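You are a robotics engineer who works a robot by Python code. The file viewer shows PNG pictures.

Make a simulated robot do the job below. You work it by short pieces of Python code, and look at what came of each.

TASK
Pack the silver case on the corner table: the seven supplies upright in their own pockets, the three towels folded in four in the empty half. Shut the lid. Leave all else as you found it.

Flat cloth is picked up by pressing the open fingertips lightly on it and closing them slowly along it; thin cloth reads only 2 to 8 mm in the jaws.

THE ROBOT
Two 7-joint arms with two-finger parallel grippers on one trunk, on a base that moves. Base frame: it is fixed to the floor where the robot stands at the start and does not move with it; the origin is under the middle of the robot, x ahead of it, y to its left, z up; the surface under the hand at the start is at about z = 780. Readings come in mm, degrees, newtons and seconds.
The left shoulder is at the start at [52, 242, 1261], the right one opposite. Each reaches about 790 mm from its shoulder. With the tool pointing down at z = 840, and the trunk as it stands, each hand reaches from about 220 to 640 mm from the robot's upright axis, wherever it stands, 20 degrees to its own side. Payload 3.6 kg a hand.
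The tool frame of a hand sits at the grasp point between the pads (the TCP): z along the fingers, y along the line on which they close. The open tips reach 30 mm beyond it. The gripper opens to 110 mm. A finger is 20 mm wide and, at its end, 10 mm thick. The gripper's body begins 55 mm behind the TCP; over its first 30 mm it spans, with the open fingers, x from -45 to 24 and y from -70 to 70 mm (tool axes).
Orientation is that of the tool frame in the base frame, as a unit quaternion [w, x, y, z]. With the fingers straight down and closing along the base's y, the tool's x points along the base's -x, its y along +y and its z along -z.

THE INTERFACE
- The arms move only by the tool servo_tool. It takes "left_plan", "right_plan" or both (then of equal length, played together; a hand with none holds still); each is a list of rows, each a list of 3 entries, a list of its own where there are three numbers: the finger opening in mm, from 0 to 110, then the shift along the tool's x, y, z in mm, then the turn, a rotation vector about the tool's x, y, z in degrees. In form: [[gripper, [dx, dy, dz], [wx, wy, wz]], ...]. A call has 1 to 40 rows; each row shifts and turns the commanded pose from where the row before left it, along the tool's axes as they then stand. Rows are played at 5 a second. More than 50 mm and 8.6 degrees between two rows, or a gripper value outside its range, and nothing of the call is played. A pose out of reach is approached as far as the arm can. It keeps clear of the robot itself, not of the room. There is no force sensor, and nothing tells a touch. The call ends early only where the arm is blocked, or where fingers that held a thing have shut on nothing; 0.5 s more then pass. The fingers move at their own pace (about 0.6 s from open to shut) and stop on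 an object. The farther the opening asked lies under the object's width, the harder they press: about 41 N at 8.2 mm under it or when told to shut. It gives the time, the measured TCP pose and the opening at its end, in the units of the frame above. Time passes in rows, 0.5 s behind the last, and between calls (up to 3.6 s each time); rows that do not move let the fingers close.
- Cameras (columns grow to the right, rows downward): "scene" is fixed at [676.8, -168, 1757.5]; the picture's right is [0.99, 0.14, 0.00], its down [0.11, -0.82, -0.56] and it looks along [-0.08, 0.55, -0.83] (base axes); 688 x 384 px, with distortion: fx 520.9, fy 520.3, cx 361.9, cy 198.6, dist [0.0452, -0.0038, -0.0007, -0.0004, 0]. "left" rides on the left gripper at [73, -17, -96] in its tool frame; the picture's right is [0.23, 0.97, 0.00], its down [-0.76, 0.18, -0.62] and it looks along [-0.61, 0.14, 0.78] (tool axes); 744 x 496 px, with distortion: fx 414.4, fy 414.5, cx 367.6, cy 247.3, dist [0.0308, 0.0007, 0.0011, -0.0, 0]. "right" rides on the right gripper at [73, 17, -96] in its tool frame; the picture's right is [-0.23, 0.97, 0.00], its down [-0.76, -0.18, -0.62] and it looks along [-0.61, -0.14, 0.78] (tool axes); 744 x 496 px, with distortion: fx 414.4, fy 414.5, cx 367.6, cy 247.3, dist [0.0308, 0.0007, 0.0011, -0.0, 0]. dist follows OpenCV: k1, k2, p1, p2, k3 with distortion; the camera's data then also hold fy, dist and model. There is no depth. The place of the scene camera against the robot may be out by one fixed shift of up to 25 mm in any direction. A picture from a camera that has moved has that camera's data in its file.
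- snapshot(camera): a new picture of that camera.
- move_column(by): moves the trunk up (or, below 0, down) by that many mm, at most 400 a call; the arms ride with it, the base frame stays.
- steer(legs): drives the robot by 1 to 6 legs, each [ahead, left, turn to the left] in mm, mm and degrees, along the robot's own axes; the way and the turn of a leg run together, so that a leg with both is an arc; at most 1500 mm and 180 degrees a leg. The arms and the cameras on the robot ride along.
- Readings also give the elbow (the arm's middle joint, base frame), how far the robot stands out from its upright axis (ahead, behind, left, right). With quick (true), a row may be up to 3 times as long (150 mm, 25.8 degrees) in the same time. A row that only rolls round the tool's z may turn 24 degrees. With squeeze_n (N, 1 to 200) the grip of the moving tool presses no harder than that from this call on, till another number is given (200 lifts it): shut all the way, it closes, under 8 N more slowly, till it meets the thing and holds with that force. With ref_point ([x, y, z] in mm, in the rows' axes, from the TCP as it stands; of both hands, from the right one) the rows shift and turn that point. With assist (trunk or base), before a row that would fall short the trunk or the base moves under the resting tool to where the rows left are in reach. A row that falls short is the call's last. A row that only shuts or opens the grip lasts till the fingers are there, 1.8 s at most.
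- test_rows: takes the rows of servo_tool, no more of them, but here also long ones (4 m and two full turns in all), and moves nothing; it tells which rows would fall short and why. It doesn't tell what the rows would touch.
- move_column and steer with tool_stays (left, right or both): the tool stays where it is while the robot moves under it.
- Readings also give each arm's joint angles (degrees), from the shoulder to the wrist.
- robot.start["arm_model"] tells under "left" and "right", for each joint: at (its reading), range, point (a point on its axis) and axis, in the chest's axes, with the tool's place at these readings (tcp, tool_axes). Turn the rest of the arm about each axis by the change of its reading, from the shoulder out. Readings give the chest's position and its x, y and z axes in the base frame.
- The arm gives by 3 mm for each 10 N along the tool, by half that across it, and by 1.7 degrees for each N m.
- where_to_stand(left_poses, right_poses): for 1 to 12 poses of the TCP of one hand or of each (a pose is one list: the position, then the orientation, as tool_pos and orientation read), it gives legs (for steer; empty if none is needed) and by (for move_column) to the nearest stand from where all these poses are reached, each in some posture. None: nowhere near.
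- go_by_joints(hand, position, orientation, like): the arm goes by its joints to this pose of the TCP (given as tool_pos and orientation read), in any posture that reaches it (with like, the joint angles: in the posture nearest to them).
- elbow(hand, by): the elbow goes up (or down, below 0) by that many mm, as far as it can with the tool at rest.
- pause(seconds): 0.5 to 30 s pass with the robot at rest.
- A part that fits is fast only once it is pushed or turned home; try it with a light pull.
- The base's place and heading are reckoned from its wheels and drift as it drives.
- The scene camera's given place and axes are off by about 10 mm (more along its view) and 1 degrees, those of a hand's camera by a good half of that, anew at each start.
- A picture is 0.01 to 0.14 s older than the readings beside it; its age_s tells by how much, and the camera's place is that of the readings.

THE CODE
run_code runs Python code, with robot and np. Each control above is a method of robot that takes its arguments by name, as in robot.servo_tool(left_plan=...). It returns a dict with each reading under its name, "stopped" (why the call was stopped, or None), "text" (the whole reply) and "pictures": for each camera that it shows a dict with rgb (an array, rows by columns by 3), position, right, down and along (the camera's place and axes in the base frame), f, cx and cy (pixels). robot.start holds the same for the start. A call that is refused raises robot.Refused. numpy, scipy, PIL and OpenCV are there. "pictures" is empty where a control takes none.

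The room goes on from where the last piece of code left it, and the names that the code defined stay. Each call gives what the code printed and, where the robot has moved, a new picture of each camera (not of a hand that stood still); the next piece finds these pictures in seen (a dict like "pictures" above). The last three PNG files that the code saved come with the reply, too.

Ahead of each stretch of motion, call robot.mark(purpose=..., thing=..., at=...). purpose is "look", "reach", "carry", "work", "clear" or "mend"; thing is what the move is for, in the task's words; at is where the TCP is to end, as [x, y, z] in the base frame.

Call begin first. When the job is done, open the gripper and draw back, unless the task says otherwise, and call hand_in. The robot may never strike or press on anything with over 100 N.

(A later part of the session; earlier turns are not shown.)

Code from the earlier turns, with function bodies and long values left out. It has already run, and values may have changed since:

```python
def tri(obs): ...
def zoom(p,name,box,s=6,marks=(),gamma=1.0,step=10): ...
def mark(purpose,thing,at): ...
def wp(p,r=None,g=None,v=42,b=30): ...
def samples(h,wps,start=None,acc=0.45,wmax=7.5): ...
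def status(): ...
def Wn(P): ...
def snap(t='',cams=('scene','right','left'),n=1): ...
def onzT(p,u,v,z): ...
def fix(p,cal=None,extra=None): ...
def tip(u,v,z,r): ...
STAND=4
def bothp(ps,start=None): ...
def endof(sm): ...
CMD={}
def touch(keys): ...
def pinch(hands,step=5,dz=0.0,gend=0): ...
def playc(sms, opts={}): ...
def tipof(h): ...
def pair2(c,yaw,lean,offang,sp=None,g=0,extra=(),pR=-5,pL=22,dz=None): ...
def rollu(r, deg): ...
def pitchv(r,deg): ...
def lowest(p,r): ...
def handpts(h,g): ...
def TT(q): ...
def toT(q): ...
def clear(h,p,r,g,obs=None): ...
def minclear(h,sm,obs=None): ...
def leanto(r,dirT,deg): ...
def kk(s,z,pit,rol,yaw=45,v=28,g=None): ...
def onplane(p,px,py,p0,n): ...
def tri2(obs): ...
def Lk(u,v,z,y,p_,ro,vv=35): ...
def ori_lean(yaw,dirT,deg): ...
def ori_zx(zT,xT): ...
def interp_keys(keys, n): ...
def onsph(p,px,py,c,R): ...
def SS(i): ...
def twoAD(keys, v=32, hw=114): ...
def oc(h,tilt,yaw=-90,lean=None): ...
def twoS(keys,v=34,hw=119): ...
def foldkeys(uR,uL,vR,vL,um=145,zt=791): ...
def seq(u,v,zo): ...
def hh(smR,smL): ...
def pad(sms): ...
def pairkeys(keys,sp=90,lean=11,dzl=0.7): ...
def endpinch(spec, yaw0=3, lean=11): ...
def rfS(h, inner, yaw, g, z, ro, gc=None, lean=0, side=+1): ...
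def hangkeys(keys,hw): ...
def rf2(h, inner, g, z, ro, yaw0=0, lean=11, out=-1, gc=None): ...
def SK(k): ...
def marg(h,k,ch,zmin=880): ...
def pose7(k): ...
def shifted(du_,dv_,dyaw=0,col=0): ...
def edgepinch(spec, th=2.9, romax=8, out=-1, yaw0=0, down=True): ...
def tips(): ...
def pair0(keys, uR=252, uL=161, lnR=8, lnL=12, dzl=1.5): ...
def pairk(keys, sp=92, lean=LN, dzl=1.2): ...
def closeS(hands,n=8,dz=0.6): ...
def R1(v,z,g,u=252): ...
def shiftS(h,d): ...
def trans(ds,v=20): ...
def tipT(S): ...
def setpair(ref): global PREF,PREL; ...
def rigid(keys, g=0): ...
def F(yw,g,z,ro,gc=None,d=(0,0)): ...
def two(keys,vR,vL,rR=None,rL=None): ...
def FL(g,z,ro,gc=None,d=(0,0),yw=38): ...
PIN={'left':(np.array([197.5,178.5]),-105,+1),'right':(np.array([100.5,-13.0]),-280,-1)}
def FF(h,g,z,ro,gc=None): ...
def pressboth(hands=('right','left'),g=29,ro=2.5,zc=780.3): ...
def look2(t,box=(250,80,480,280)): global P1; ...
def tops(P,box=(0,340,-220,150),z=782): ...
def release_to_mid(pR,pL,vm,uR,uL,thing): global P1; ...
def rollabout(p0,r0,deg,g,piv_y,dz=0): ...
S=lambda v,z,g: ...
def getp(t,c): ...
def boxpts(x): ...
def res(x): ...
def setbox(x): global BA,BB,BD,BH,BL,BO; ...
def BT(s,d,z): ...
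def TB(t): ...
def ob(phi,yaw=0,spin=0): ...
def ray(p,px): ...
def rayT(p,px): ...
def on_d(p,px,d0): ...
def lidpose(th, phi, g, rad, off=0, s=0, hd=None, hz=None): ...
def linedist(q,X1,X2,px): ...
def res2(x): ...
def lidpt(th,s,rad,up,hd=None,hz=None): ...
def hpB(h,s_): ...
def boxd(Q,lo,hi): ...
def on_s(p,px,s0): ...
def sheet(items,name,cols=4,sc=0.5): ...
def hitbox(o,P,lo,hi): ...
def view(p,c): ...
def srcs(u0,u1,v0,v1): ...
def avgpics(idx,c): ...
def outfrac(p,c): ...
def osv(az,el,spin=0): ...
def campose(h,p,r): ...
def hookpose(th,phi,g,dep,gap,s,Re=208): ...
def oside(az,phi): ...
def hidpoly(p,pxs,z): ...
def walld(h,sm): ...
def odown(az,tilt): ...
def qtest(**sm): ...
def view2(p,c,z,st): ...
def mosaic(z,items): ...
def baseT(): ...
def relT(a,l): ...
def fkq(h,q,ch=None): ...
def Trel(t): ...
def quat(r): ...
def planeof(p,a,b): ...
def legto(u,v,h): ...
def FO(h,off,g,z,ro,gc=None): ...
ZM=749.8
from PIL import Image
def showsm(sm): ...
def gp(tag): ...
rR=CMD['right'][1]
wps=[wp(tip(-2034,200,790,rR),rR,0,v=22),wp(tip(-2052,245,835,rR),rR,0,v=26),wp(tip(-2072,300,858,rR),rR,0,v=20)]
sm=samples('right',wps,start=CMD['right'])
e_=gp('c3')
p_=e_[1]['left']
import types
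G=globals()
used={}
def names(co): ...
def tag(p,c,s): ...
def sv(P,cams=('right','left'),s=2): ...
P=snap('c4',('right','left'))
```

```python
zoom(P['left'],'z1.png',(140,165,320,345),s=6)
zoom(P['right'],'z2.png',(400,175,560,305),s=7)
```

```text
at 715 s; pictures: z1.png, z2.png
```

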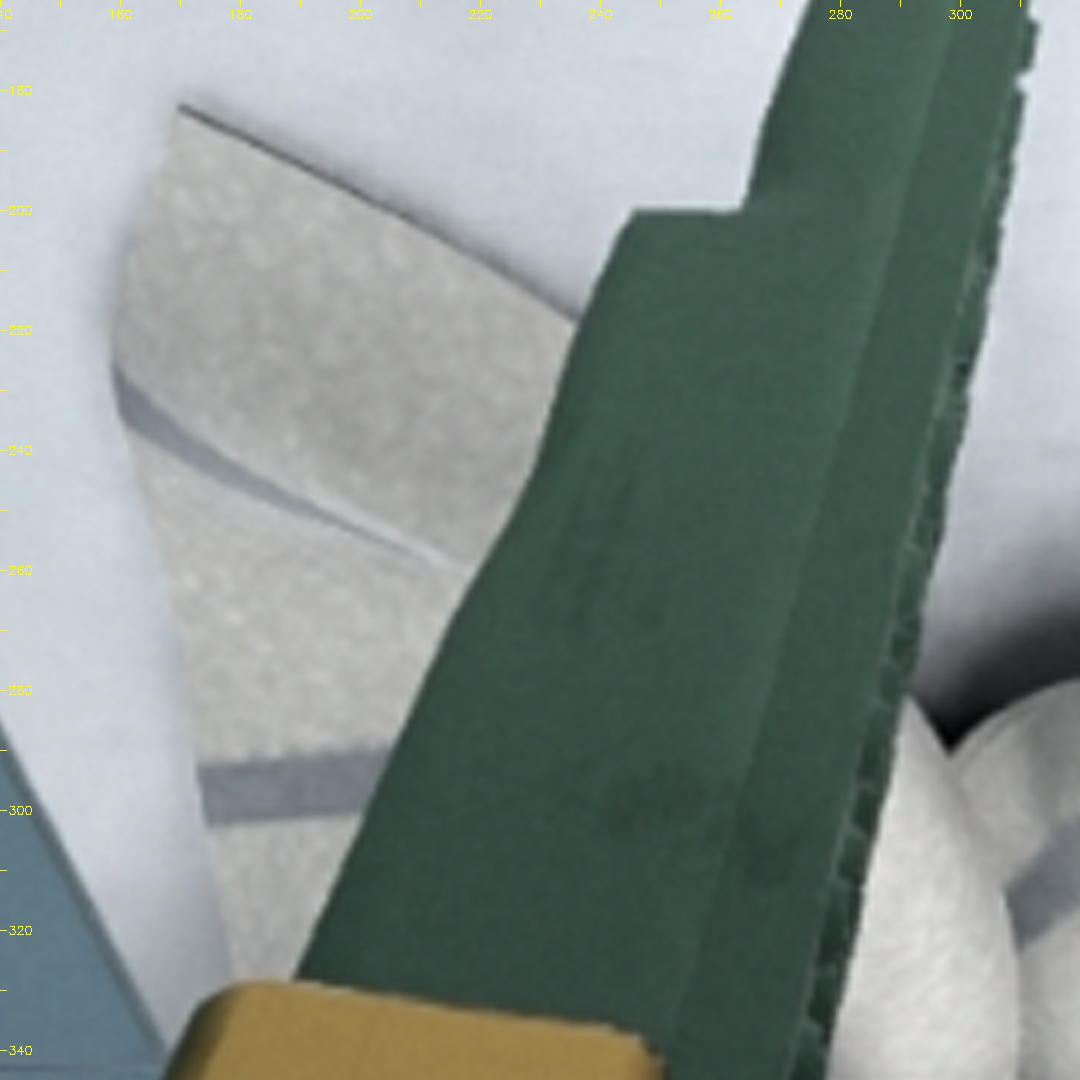

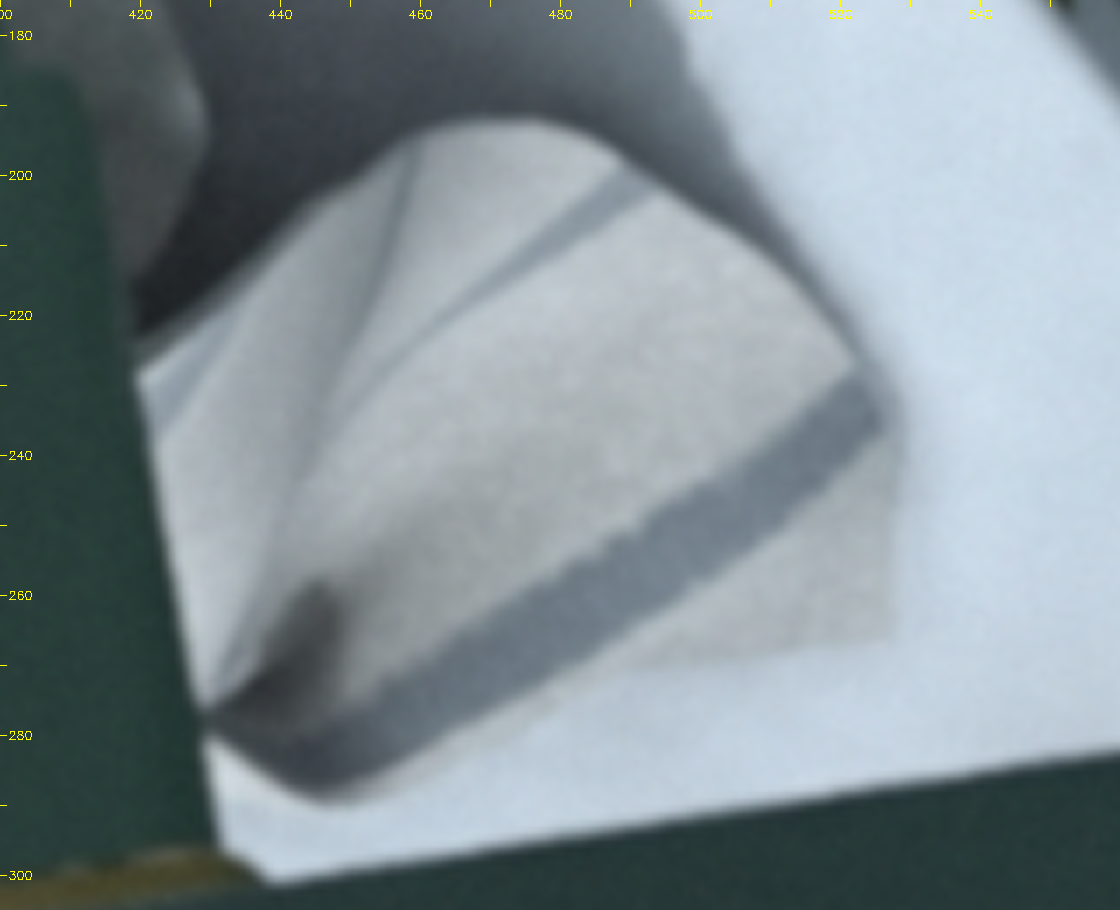

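```python
pl,pr=fix(P['left']),fix(P['right'])
for nm_,(a_,b_) in dict(B=((169.5,182),(527,266)),s1=((159.3,229.5),(524.5,231.5)),s2=((173.5,297.5),(491,200.5))).items():
    print(nm_, tri([(pl,*a_),(pr,*b_)]))
for nm_,(x_,y_,z_) in dict(B=(169.5,182,752),side=(236,218,752),side2=(205,200,752),s1=(159.3,229.5,753),s2=(173.5,297.5,755),e=(178,325,760)).items():
    print(nm_,np.round(onzT(P['left'],x_,y_,z_),1))
for nm_,(x_,y_,z_) in dict(B=(527,266,752),side=(490,270,752),s1=(524.5,231.5,753),s2=(491,200.5,755),edge1=(640,270,750),edge2=(480,75,750)).items():
    print('R',nm_,np.round(onzT(P['right'],x_,y_,z_),1))
for x_,y_ in ((95,205),(165,338),(33,85)): print('edge',np.round(onzT(P['left'],x_,y_,750),1))
```

```text
B (array([-1573.8,   198.3,   751.1]), [0.0016158997387652428, 0.0016158997388931822])
s1 (array([-1588.6,   230.8,   753.9]), [0.2754193025994507, 0.27541930259917075])
s2 (array([-1624.6,   260.6,   767.3]), [0.13609192665412576, 0.1360919266540425])
B [-1961.4   155.    752. ]
side [-2003.6   153.8   752. ]
side2 [-1982.9   153.6   752. ]
s1 [-1969.8   191.2   753. ]
s2 [-2000.5   241.3   755. ]
e [-2014.    260.6   760. ]
R B [-1961.7   156.5   752. ]
R side [-1988.7   154.7   752. ]
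R s1 [-1968.9   189.8   753. ]
R s2 [-1995.3   218.6   755. ]
R edge1 [-1876.4   143.9   750. ]
R edge2 [-2008.4   296.7   750. ]
edge [-1932.3   200.2   750. ]
edge [-2013.8   294.7   750. ]
edge [-1887.    145.6   750. ]
at 715 s; pictures: none, as the robot has not moved
```

```python
PIN['left']=(np.array([-1984.5,170.5]),100,1)
pA,rA,_=FF('left',29,ZM+14,0)
p0,r0,_=FF('left',29,ZM+45,0)
wps=[wp(p0,r0,29,v=34),wp(pA,rA,29,v=16)]
sm=samples('left',wps,start=CMD['left'])
showsm(sm); print(qtest(left=sm))
full=sm+[FF('left',29,ZM+5,0),FF('left',29,ZM,0)]
print(qtest(left=full))
```

```text
[-2014.8    53.5   846.4] 29.0
[-2006.3    76.3   836.8] 29.0
[-1995.9   104.2   825. ] 29.0
[-1985.5   132.    813.3] 29.0
[-1975.4   159.1   801.9] 29.0
[-1970.7   171.7   789.3] 29.0
[-1970.2   173.    774.5] 29.0
[-1970.2   173.    765. ] 29.0
(True, 'every row is in reach')
(True, 'every row is in reach')
at 715 s; pictures: scene
```

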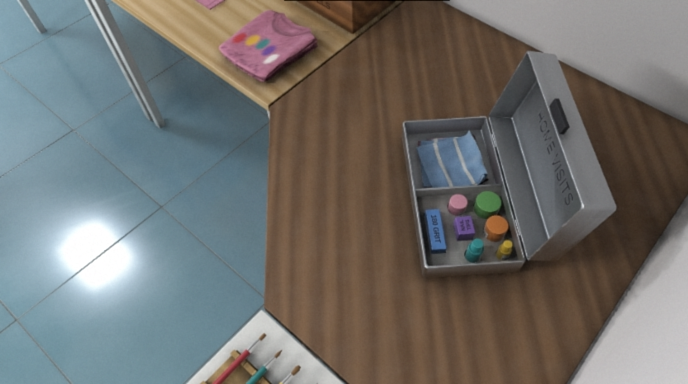

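```python
mark('reach','third towel',(-1970,173,781))
r_=playc(dict(left=sm))
status(); print(tips())
P=snap('c5',('right','left')); sv(P)
```

```text
left 8 rows; err [ 0.4 -0.   0.4] 0.17 open 28.9
right [-2071.2   299.6   887.6] yaw/pitch/roll [-81.8  -0.3   0.1] open 2.0 q [ 105.   36.  -94.   97. -123.  105.  131.] elb [-2001.   579.  1096.]
left [-1969.8   173.    795.4] yaw/pitch/roll [100.    0.    0.2] open 28.9 q [  91.    9.  -94.   87.  109. -101.    9.] elb [-1791.   -53.  1023.]
chest [-1586.6   310.   1097.4] t 716.9
{'right': ([-2071.2, 299.7, 857.6], 2.0), 'left': ([-1969.9, 173.0, 765.4], 28.9)}
None
at 717 s; pictures: scene, left, v_right.png, v_left.png
```

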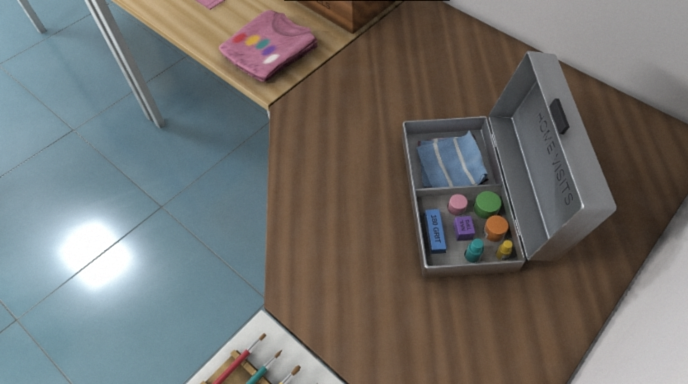

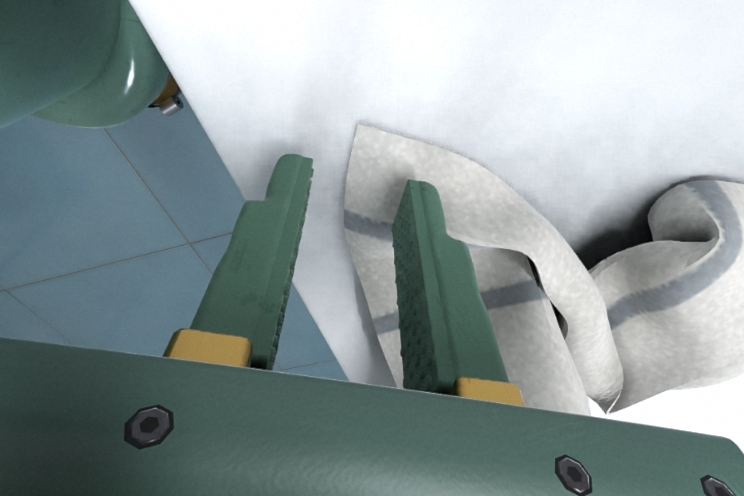

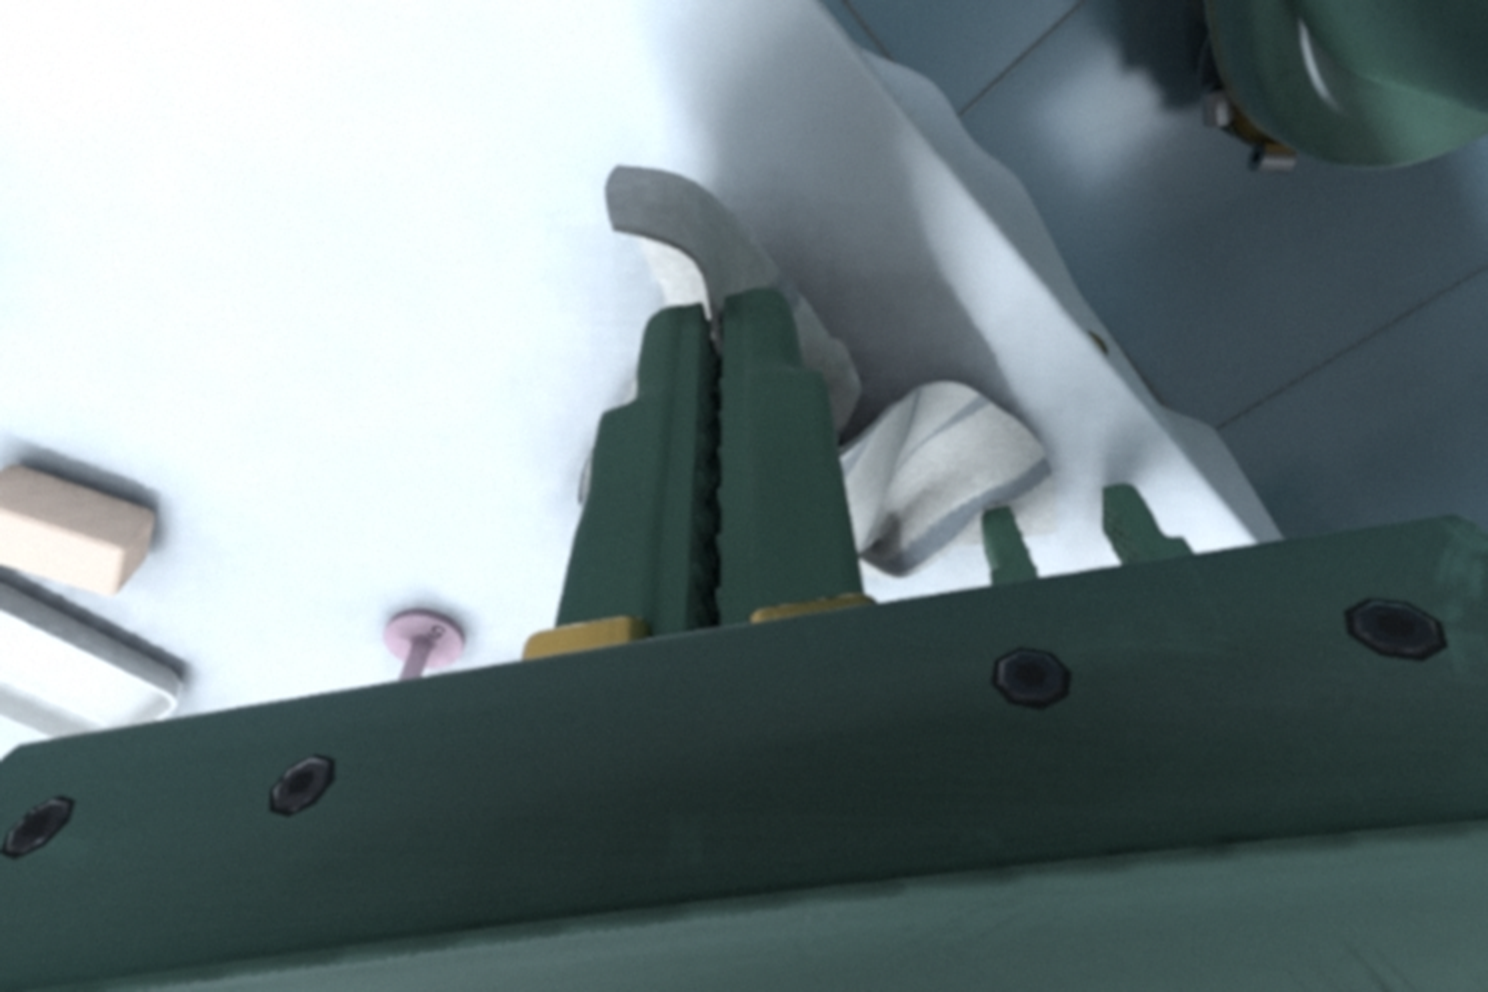

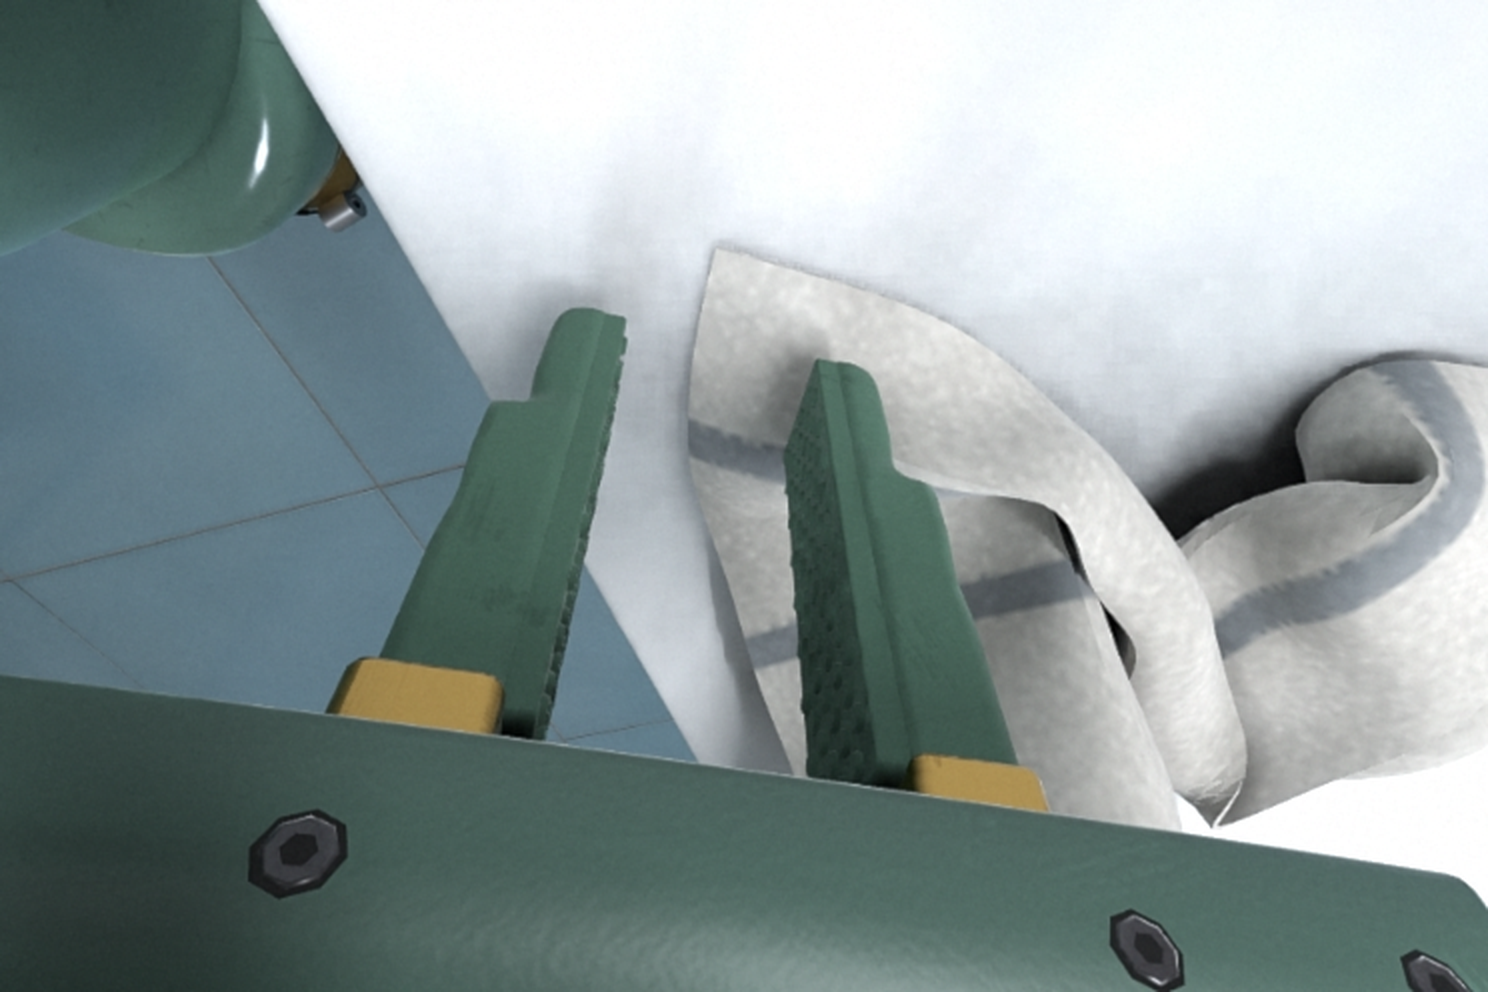

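```python
for nm_,(x_,y_,z_) in dict(B=(358,124,751.5),h1=(349,165,752),h2=(345,200,753),s1=(344.5,218,754),side=(420,143,751.5)).items():
    q_=onzT(P['left'],x_,y_,z_)
    d_=q_[:2]-PIN['left'][0]; a_=np.radians(100)
    print(nm_,np.round(q_,1),'along',round(d_@[np.cos(a_),np.sin(a_)],1),'outward',round(d_@[np.sin(a_),-np.cos(a_)],1))
```

```text
B [-1964.4   156.7   751.5] along -17.1 outward 17.4
h1 [-1967.1   171.3   752. ] along -2.2 outward 17.3
h2 [-1970.8   184.5   753. ] along 11.4 outward 16.0
s1 [-1973.3   191.3   754. ] along 18.5 outward 14.7
side [-1986.1   154.6   751.5] along -15.4 outward -4.4
at 717 s; pictures: none, as the robot has not moved
```

```python
PIN['left']=(np.array([-1987.4,170.2]),100,1)
sm=[FF('left',29,ZM+7,0),FF('left',29,ZM+2.5,1),FF('left',29,ZM+0.6,2),FF('left',29,ZM+0.3,2.5)]
showsm(sm)
r_=playc(dict(left=sm))
print(tips())
P=snap('c6',('left',)); zoom(P['left'],'z1.png',(260,90,480,270),s=5)
```

```text
[-1973.1   172.7   758. ] 29.0
[-1973.1   172.7   753.5] 29.0
[-1973.1   172.7   751.6] 29.0
[-1973.1   172.7   751.3] 29.0
left 4 rows; err [0.1 0.1 2.3] 0.37 open 29.2
{'right': ([-2071.1, 299.8, 857.6], 2.0), 'left': ([-1973.0, 173.0, 753.6], 29.2)}
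None
at 718 s; pictures: scene, left, z1.png
```

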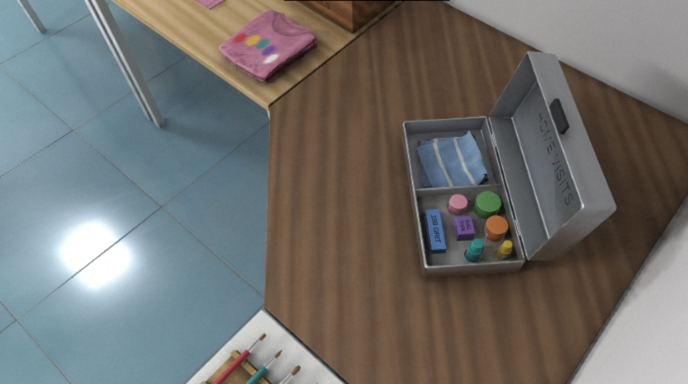

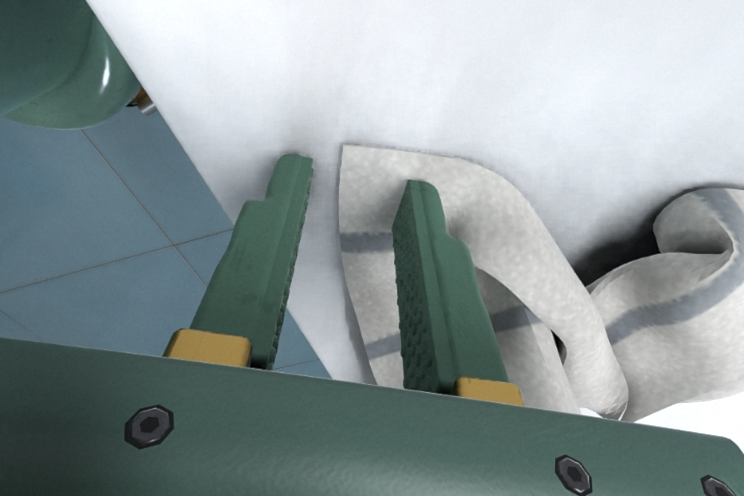

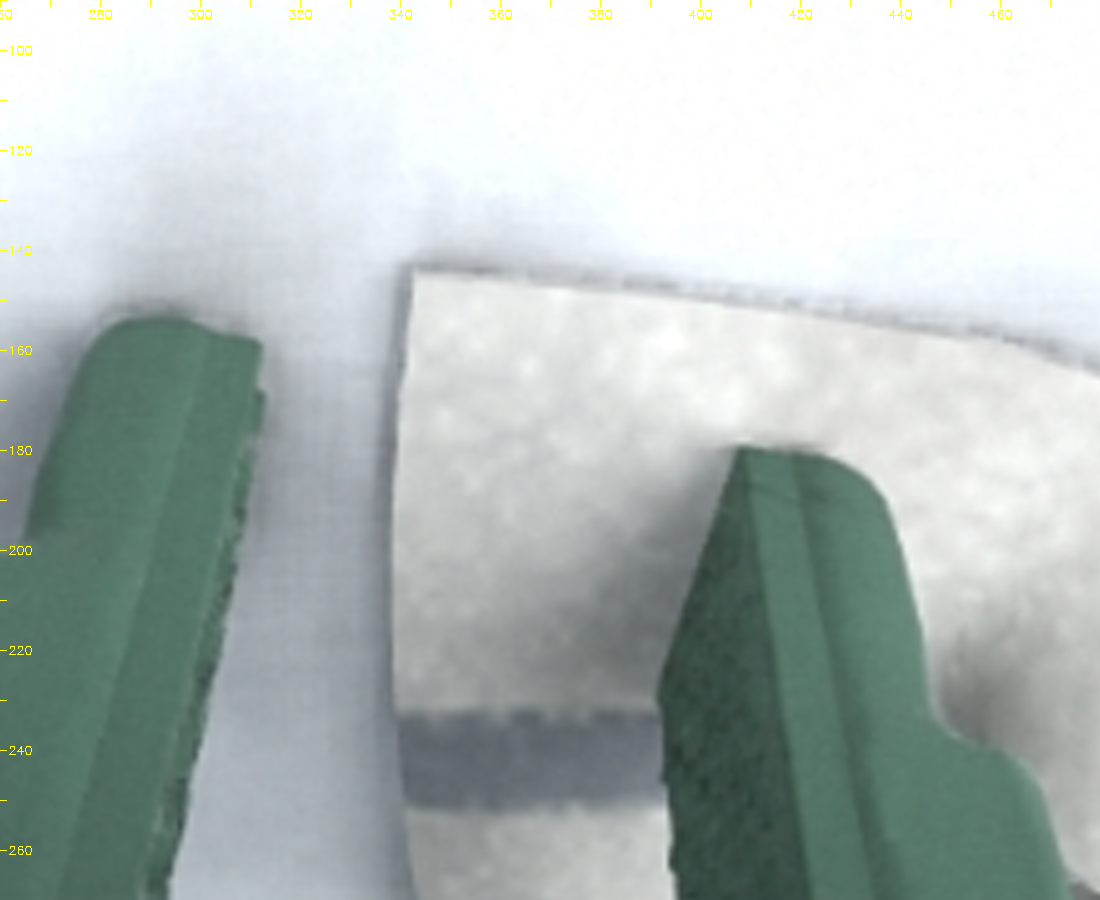

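```python
smL=[FF('left',g_,ZM+0.3,ro_) for g_,ro_ in ((29,2.5),(29,2.5),(25,2.8),(21,3),(17.5,3.2))]
pR0=tipT(CMD['right'])
smR=[(tip(*(pR0+np.array([4,-2,20])*k_),rR),rR,0) for k_ in (0.4,0.8,1,1,1)]
r_=playc(dict(left=smL,right=smR))
print(tips())
P=snap('c7',('left',)); zoom(P['left'],'z1.png',(260,90,480,290),s=5)
```

```text
left 5 rows; err [-0.1 -0.1  2.3] 0.47 open 17.2
right 5 rows; err [ 0.4  0.1 -0.1] 0.34 open 2.0
{'right': ([-2067.6, 298.3, 877.9], 2.0), 'left': ([-1978.6, 171.7, 753.6], 17.2)}
None
at 719 s; pictures: scene, right, left, z1.png
```

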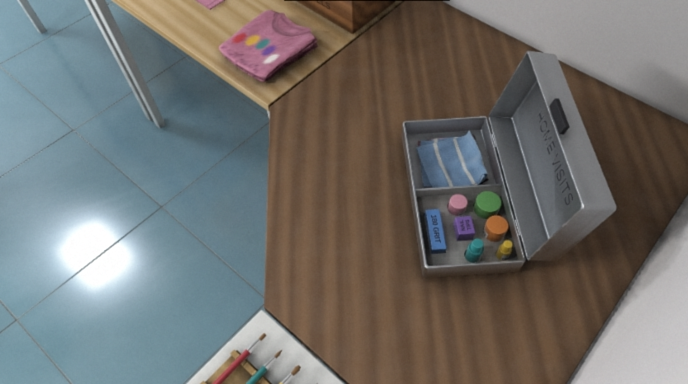

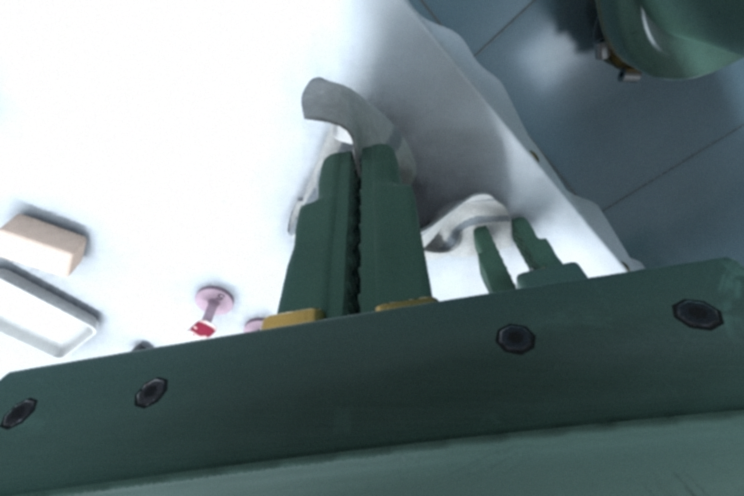

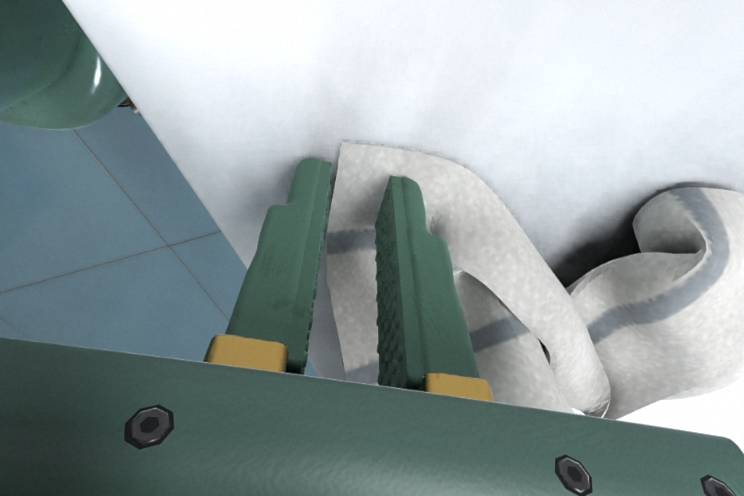

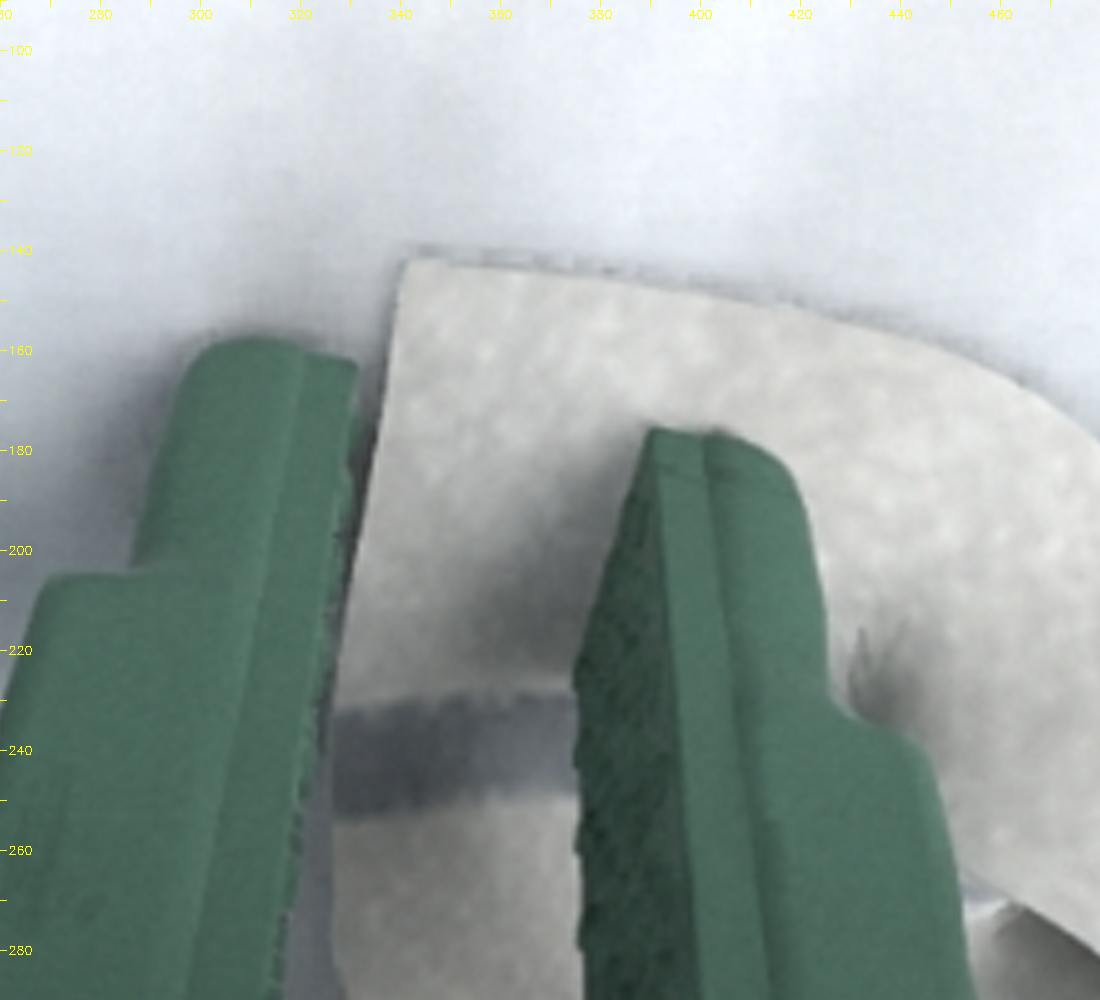

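```python
smL=[FF('left',g_,ZM+0.3,ro_) for g_,ro_ in ((17.5,3.2),(17.5,3.2),(17.5,3.2),(14,3.2))]
pR0=tipT(CMD['right'])
smR=[(tip(*(pR0+np.array([6,-2,21])*k_),rR),rR,0) for k_ in (0.45,0.85,1,1)]
r_=playc(dict(left=smL,right=smR))
print(tips())
P=snap('c8',('left','right')); zoom(P['left'],'z1.png',(260,90,480,330),s=4.5);zoom(P['right'],'z2.png',(400,150,600,300),s=5)
```

```text
left 4 rows; err [0.4 0.4 2.3] 0.37 open 14.0
right 4 rows; err [ 0.8 -0.  -0.4] 0.42 open 2.0
{'right': ([-2061.2, 296.1, 898.6], 2.0), 'left': ([-1980.2, 172.0, 753.7], 14.0)}
None
at 721 s; pictures: scene, right, left, z1.png, z2.png
```

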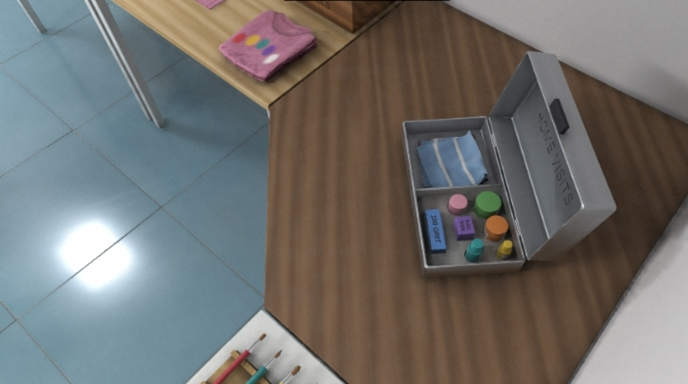

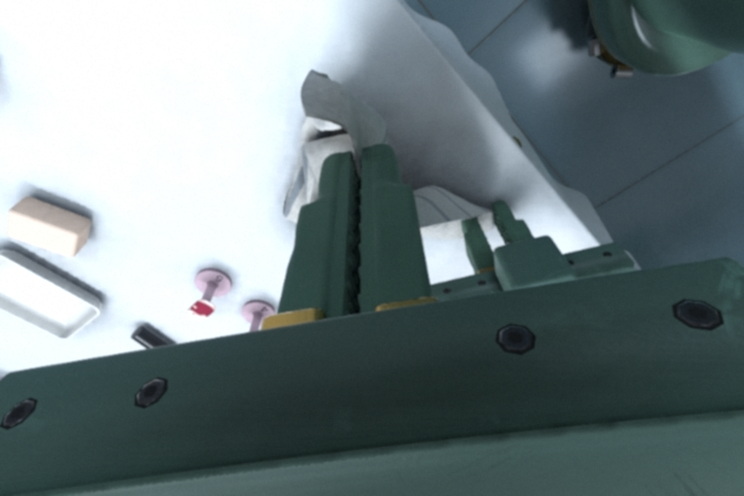

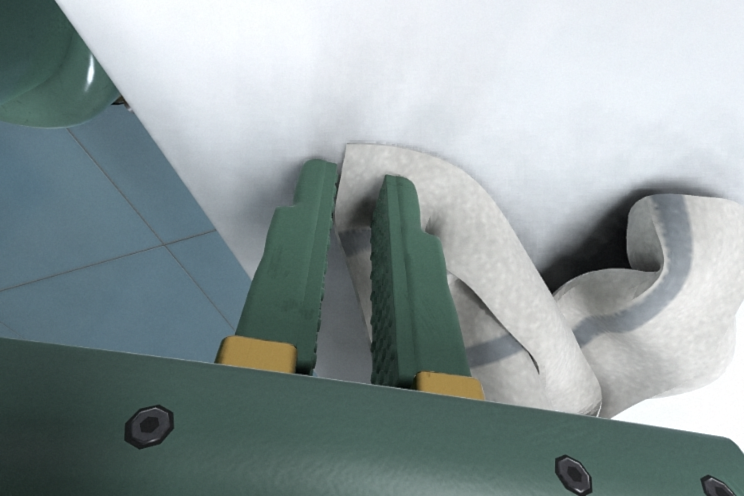

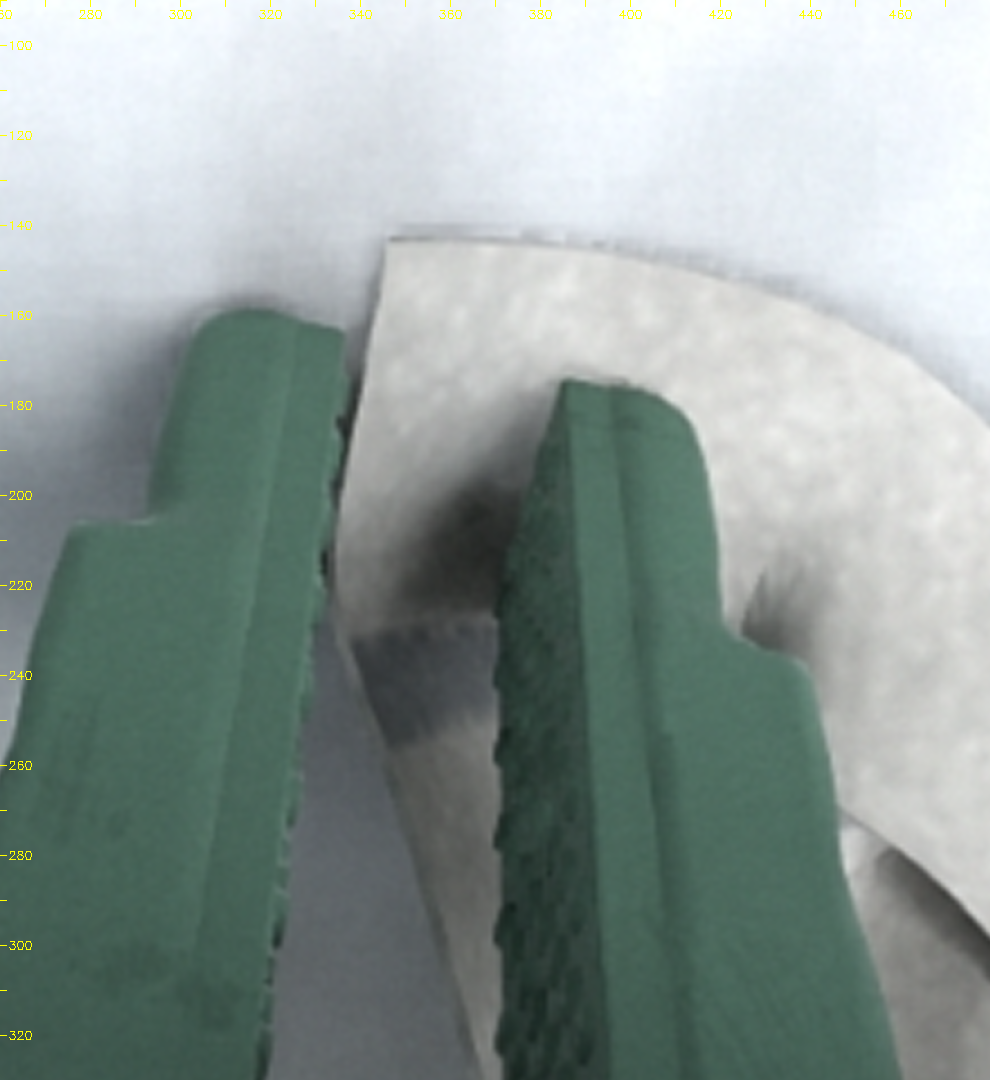

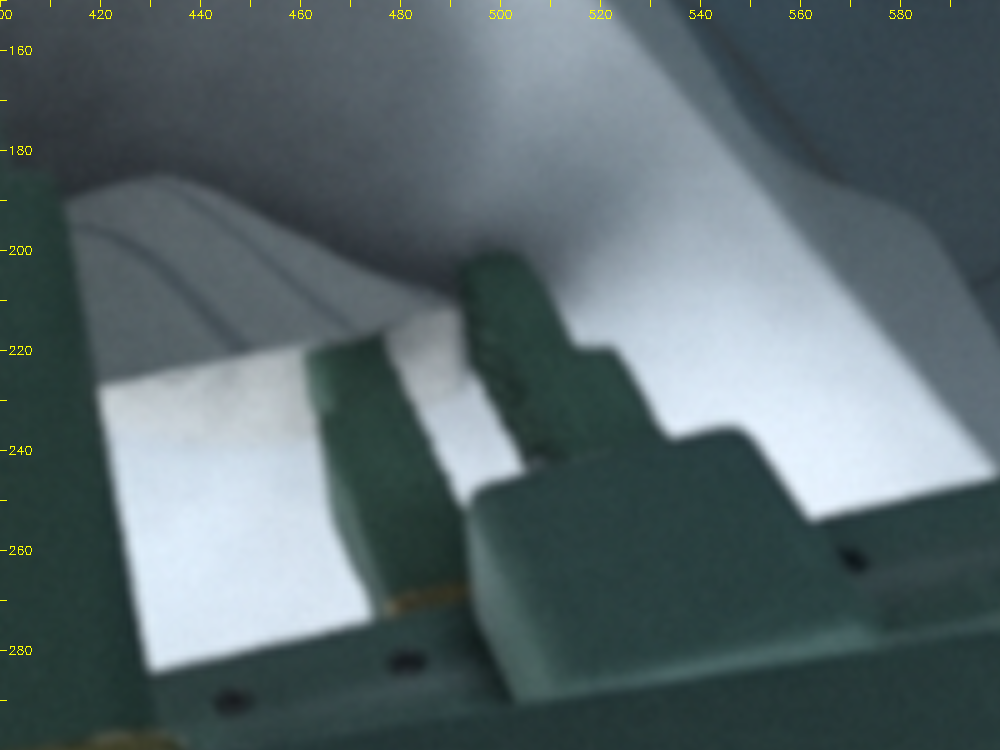

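```python
smL=[FF('left',g_,ZM+0.3,ro_) for g_,ro_ in ((12,3.2),(10.5,3.2))]
print([round(s_[2],1) for s_ in smL])
smL=[FF('left',12,ZM+0.3,3.2,gc=11),FF('left',10.5,ZM+0.3,3.2,gc=11)]
r_=playc(dict(left=smL))
print(tips())
P=snap('c9',('left','right')); zoom(P['left'],'z1.png',(290,120,440,280),s=7);zoom(P['right'],'z2.png',(430,170,550,270),s=8)
```

```text
[12.0, 10.5]
left 2 rows; err [0.3 0.4 2.4] 0.35 open 11.7
{'right': ([-2061.2, 296.3, 898.6], 2.0), 'left': ([-1981.8, 171.6, 753.7], 11.7)}
None
at 721 s; pictures: scene, z1.png, z2.png
```

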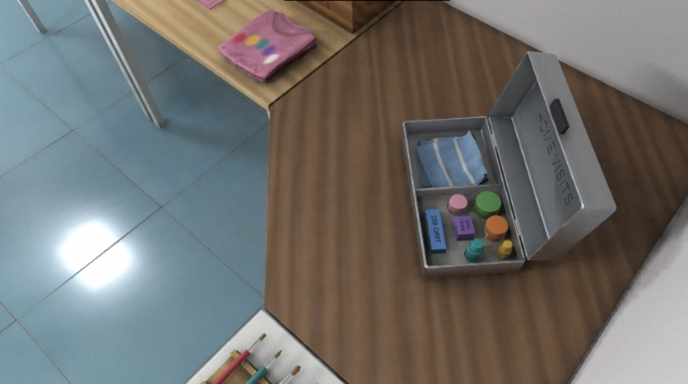

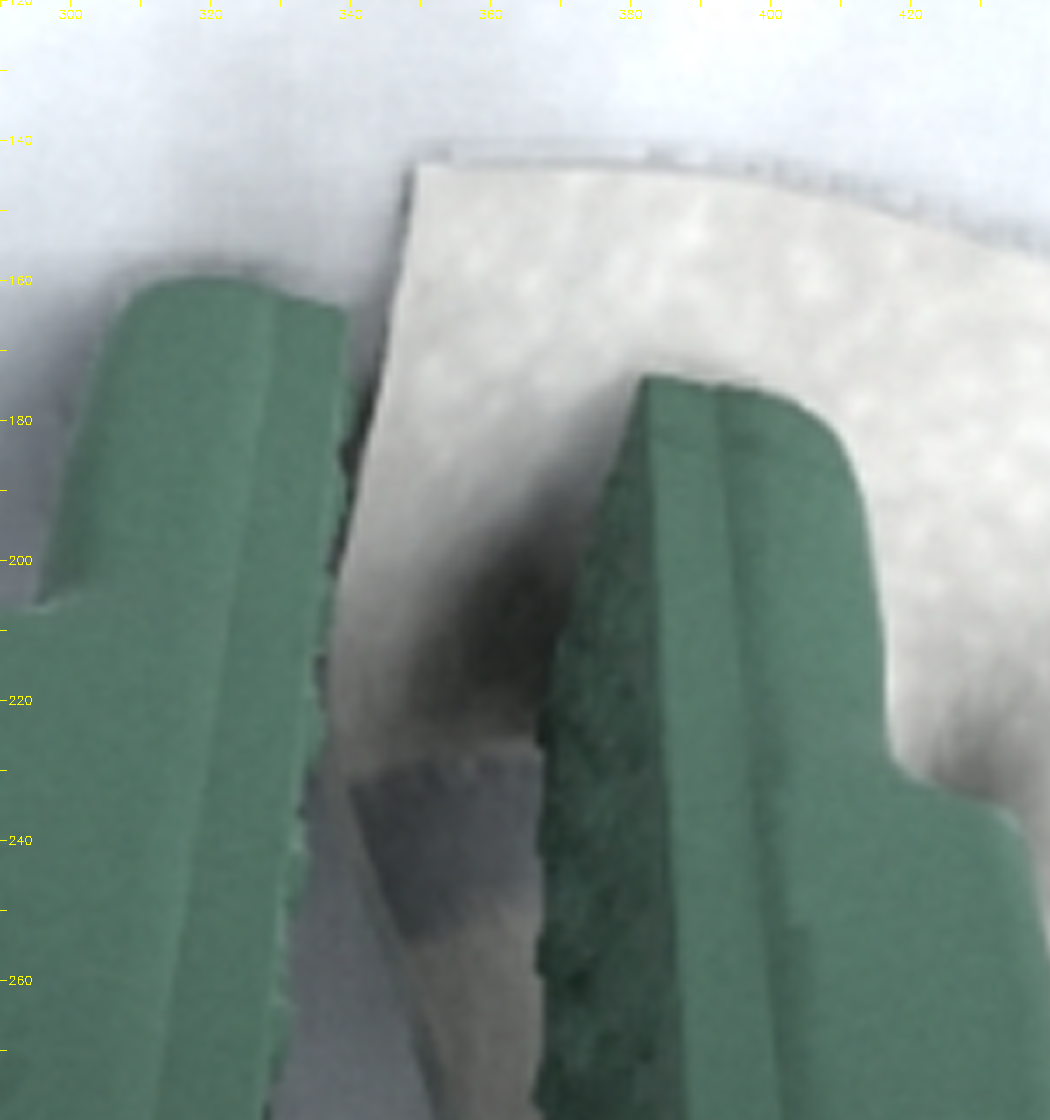

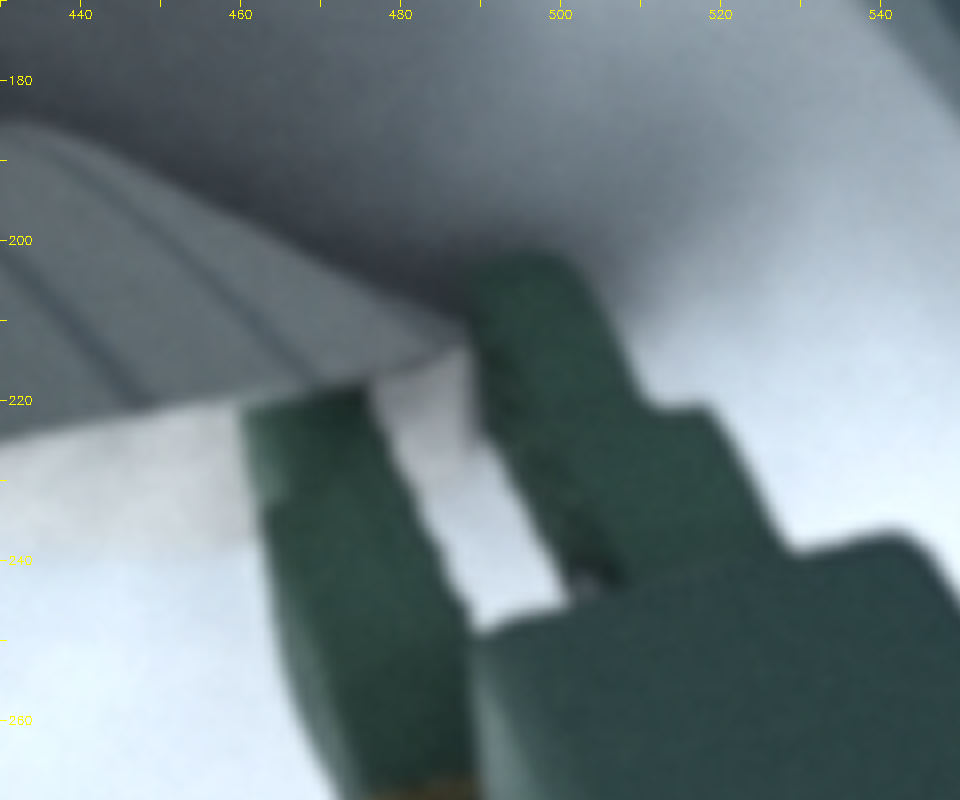

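```python
smL=[FF('left',7,ZM+0.8,2.5,gc=0),FF('left',4,ZM+1.6,1,gc=0),FF('left',4,ZM+2.2,0,gc=0),FF('left',4,ZM+2.2,0,gc=0)]
r_=playc(dict(left=smL))
print(tips())
P=snap('c10',('left','right')); zoom(P['left'],'z1.png',(290,110,450,280),s=6);zoom(P['right'],'z2.png',(430,170,550,270),s=8)
```

```text
left 4 rows; err [-0.4  0.5  1.3] 0.12 open 2.0
{'right': ([-2061.5, 296.0, 898.4], 2.0), 'left': ([-1985.8, 171.1, 754.5], 2.0)}
None
at 722 s; pictures: scene, left, z1.png, z2.png
```

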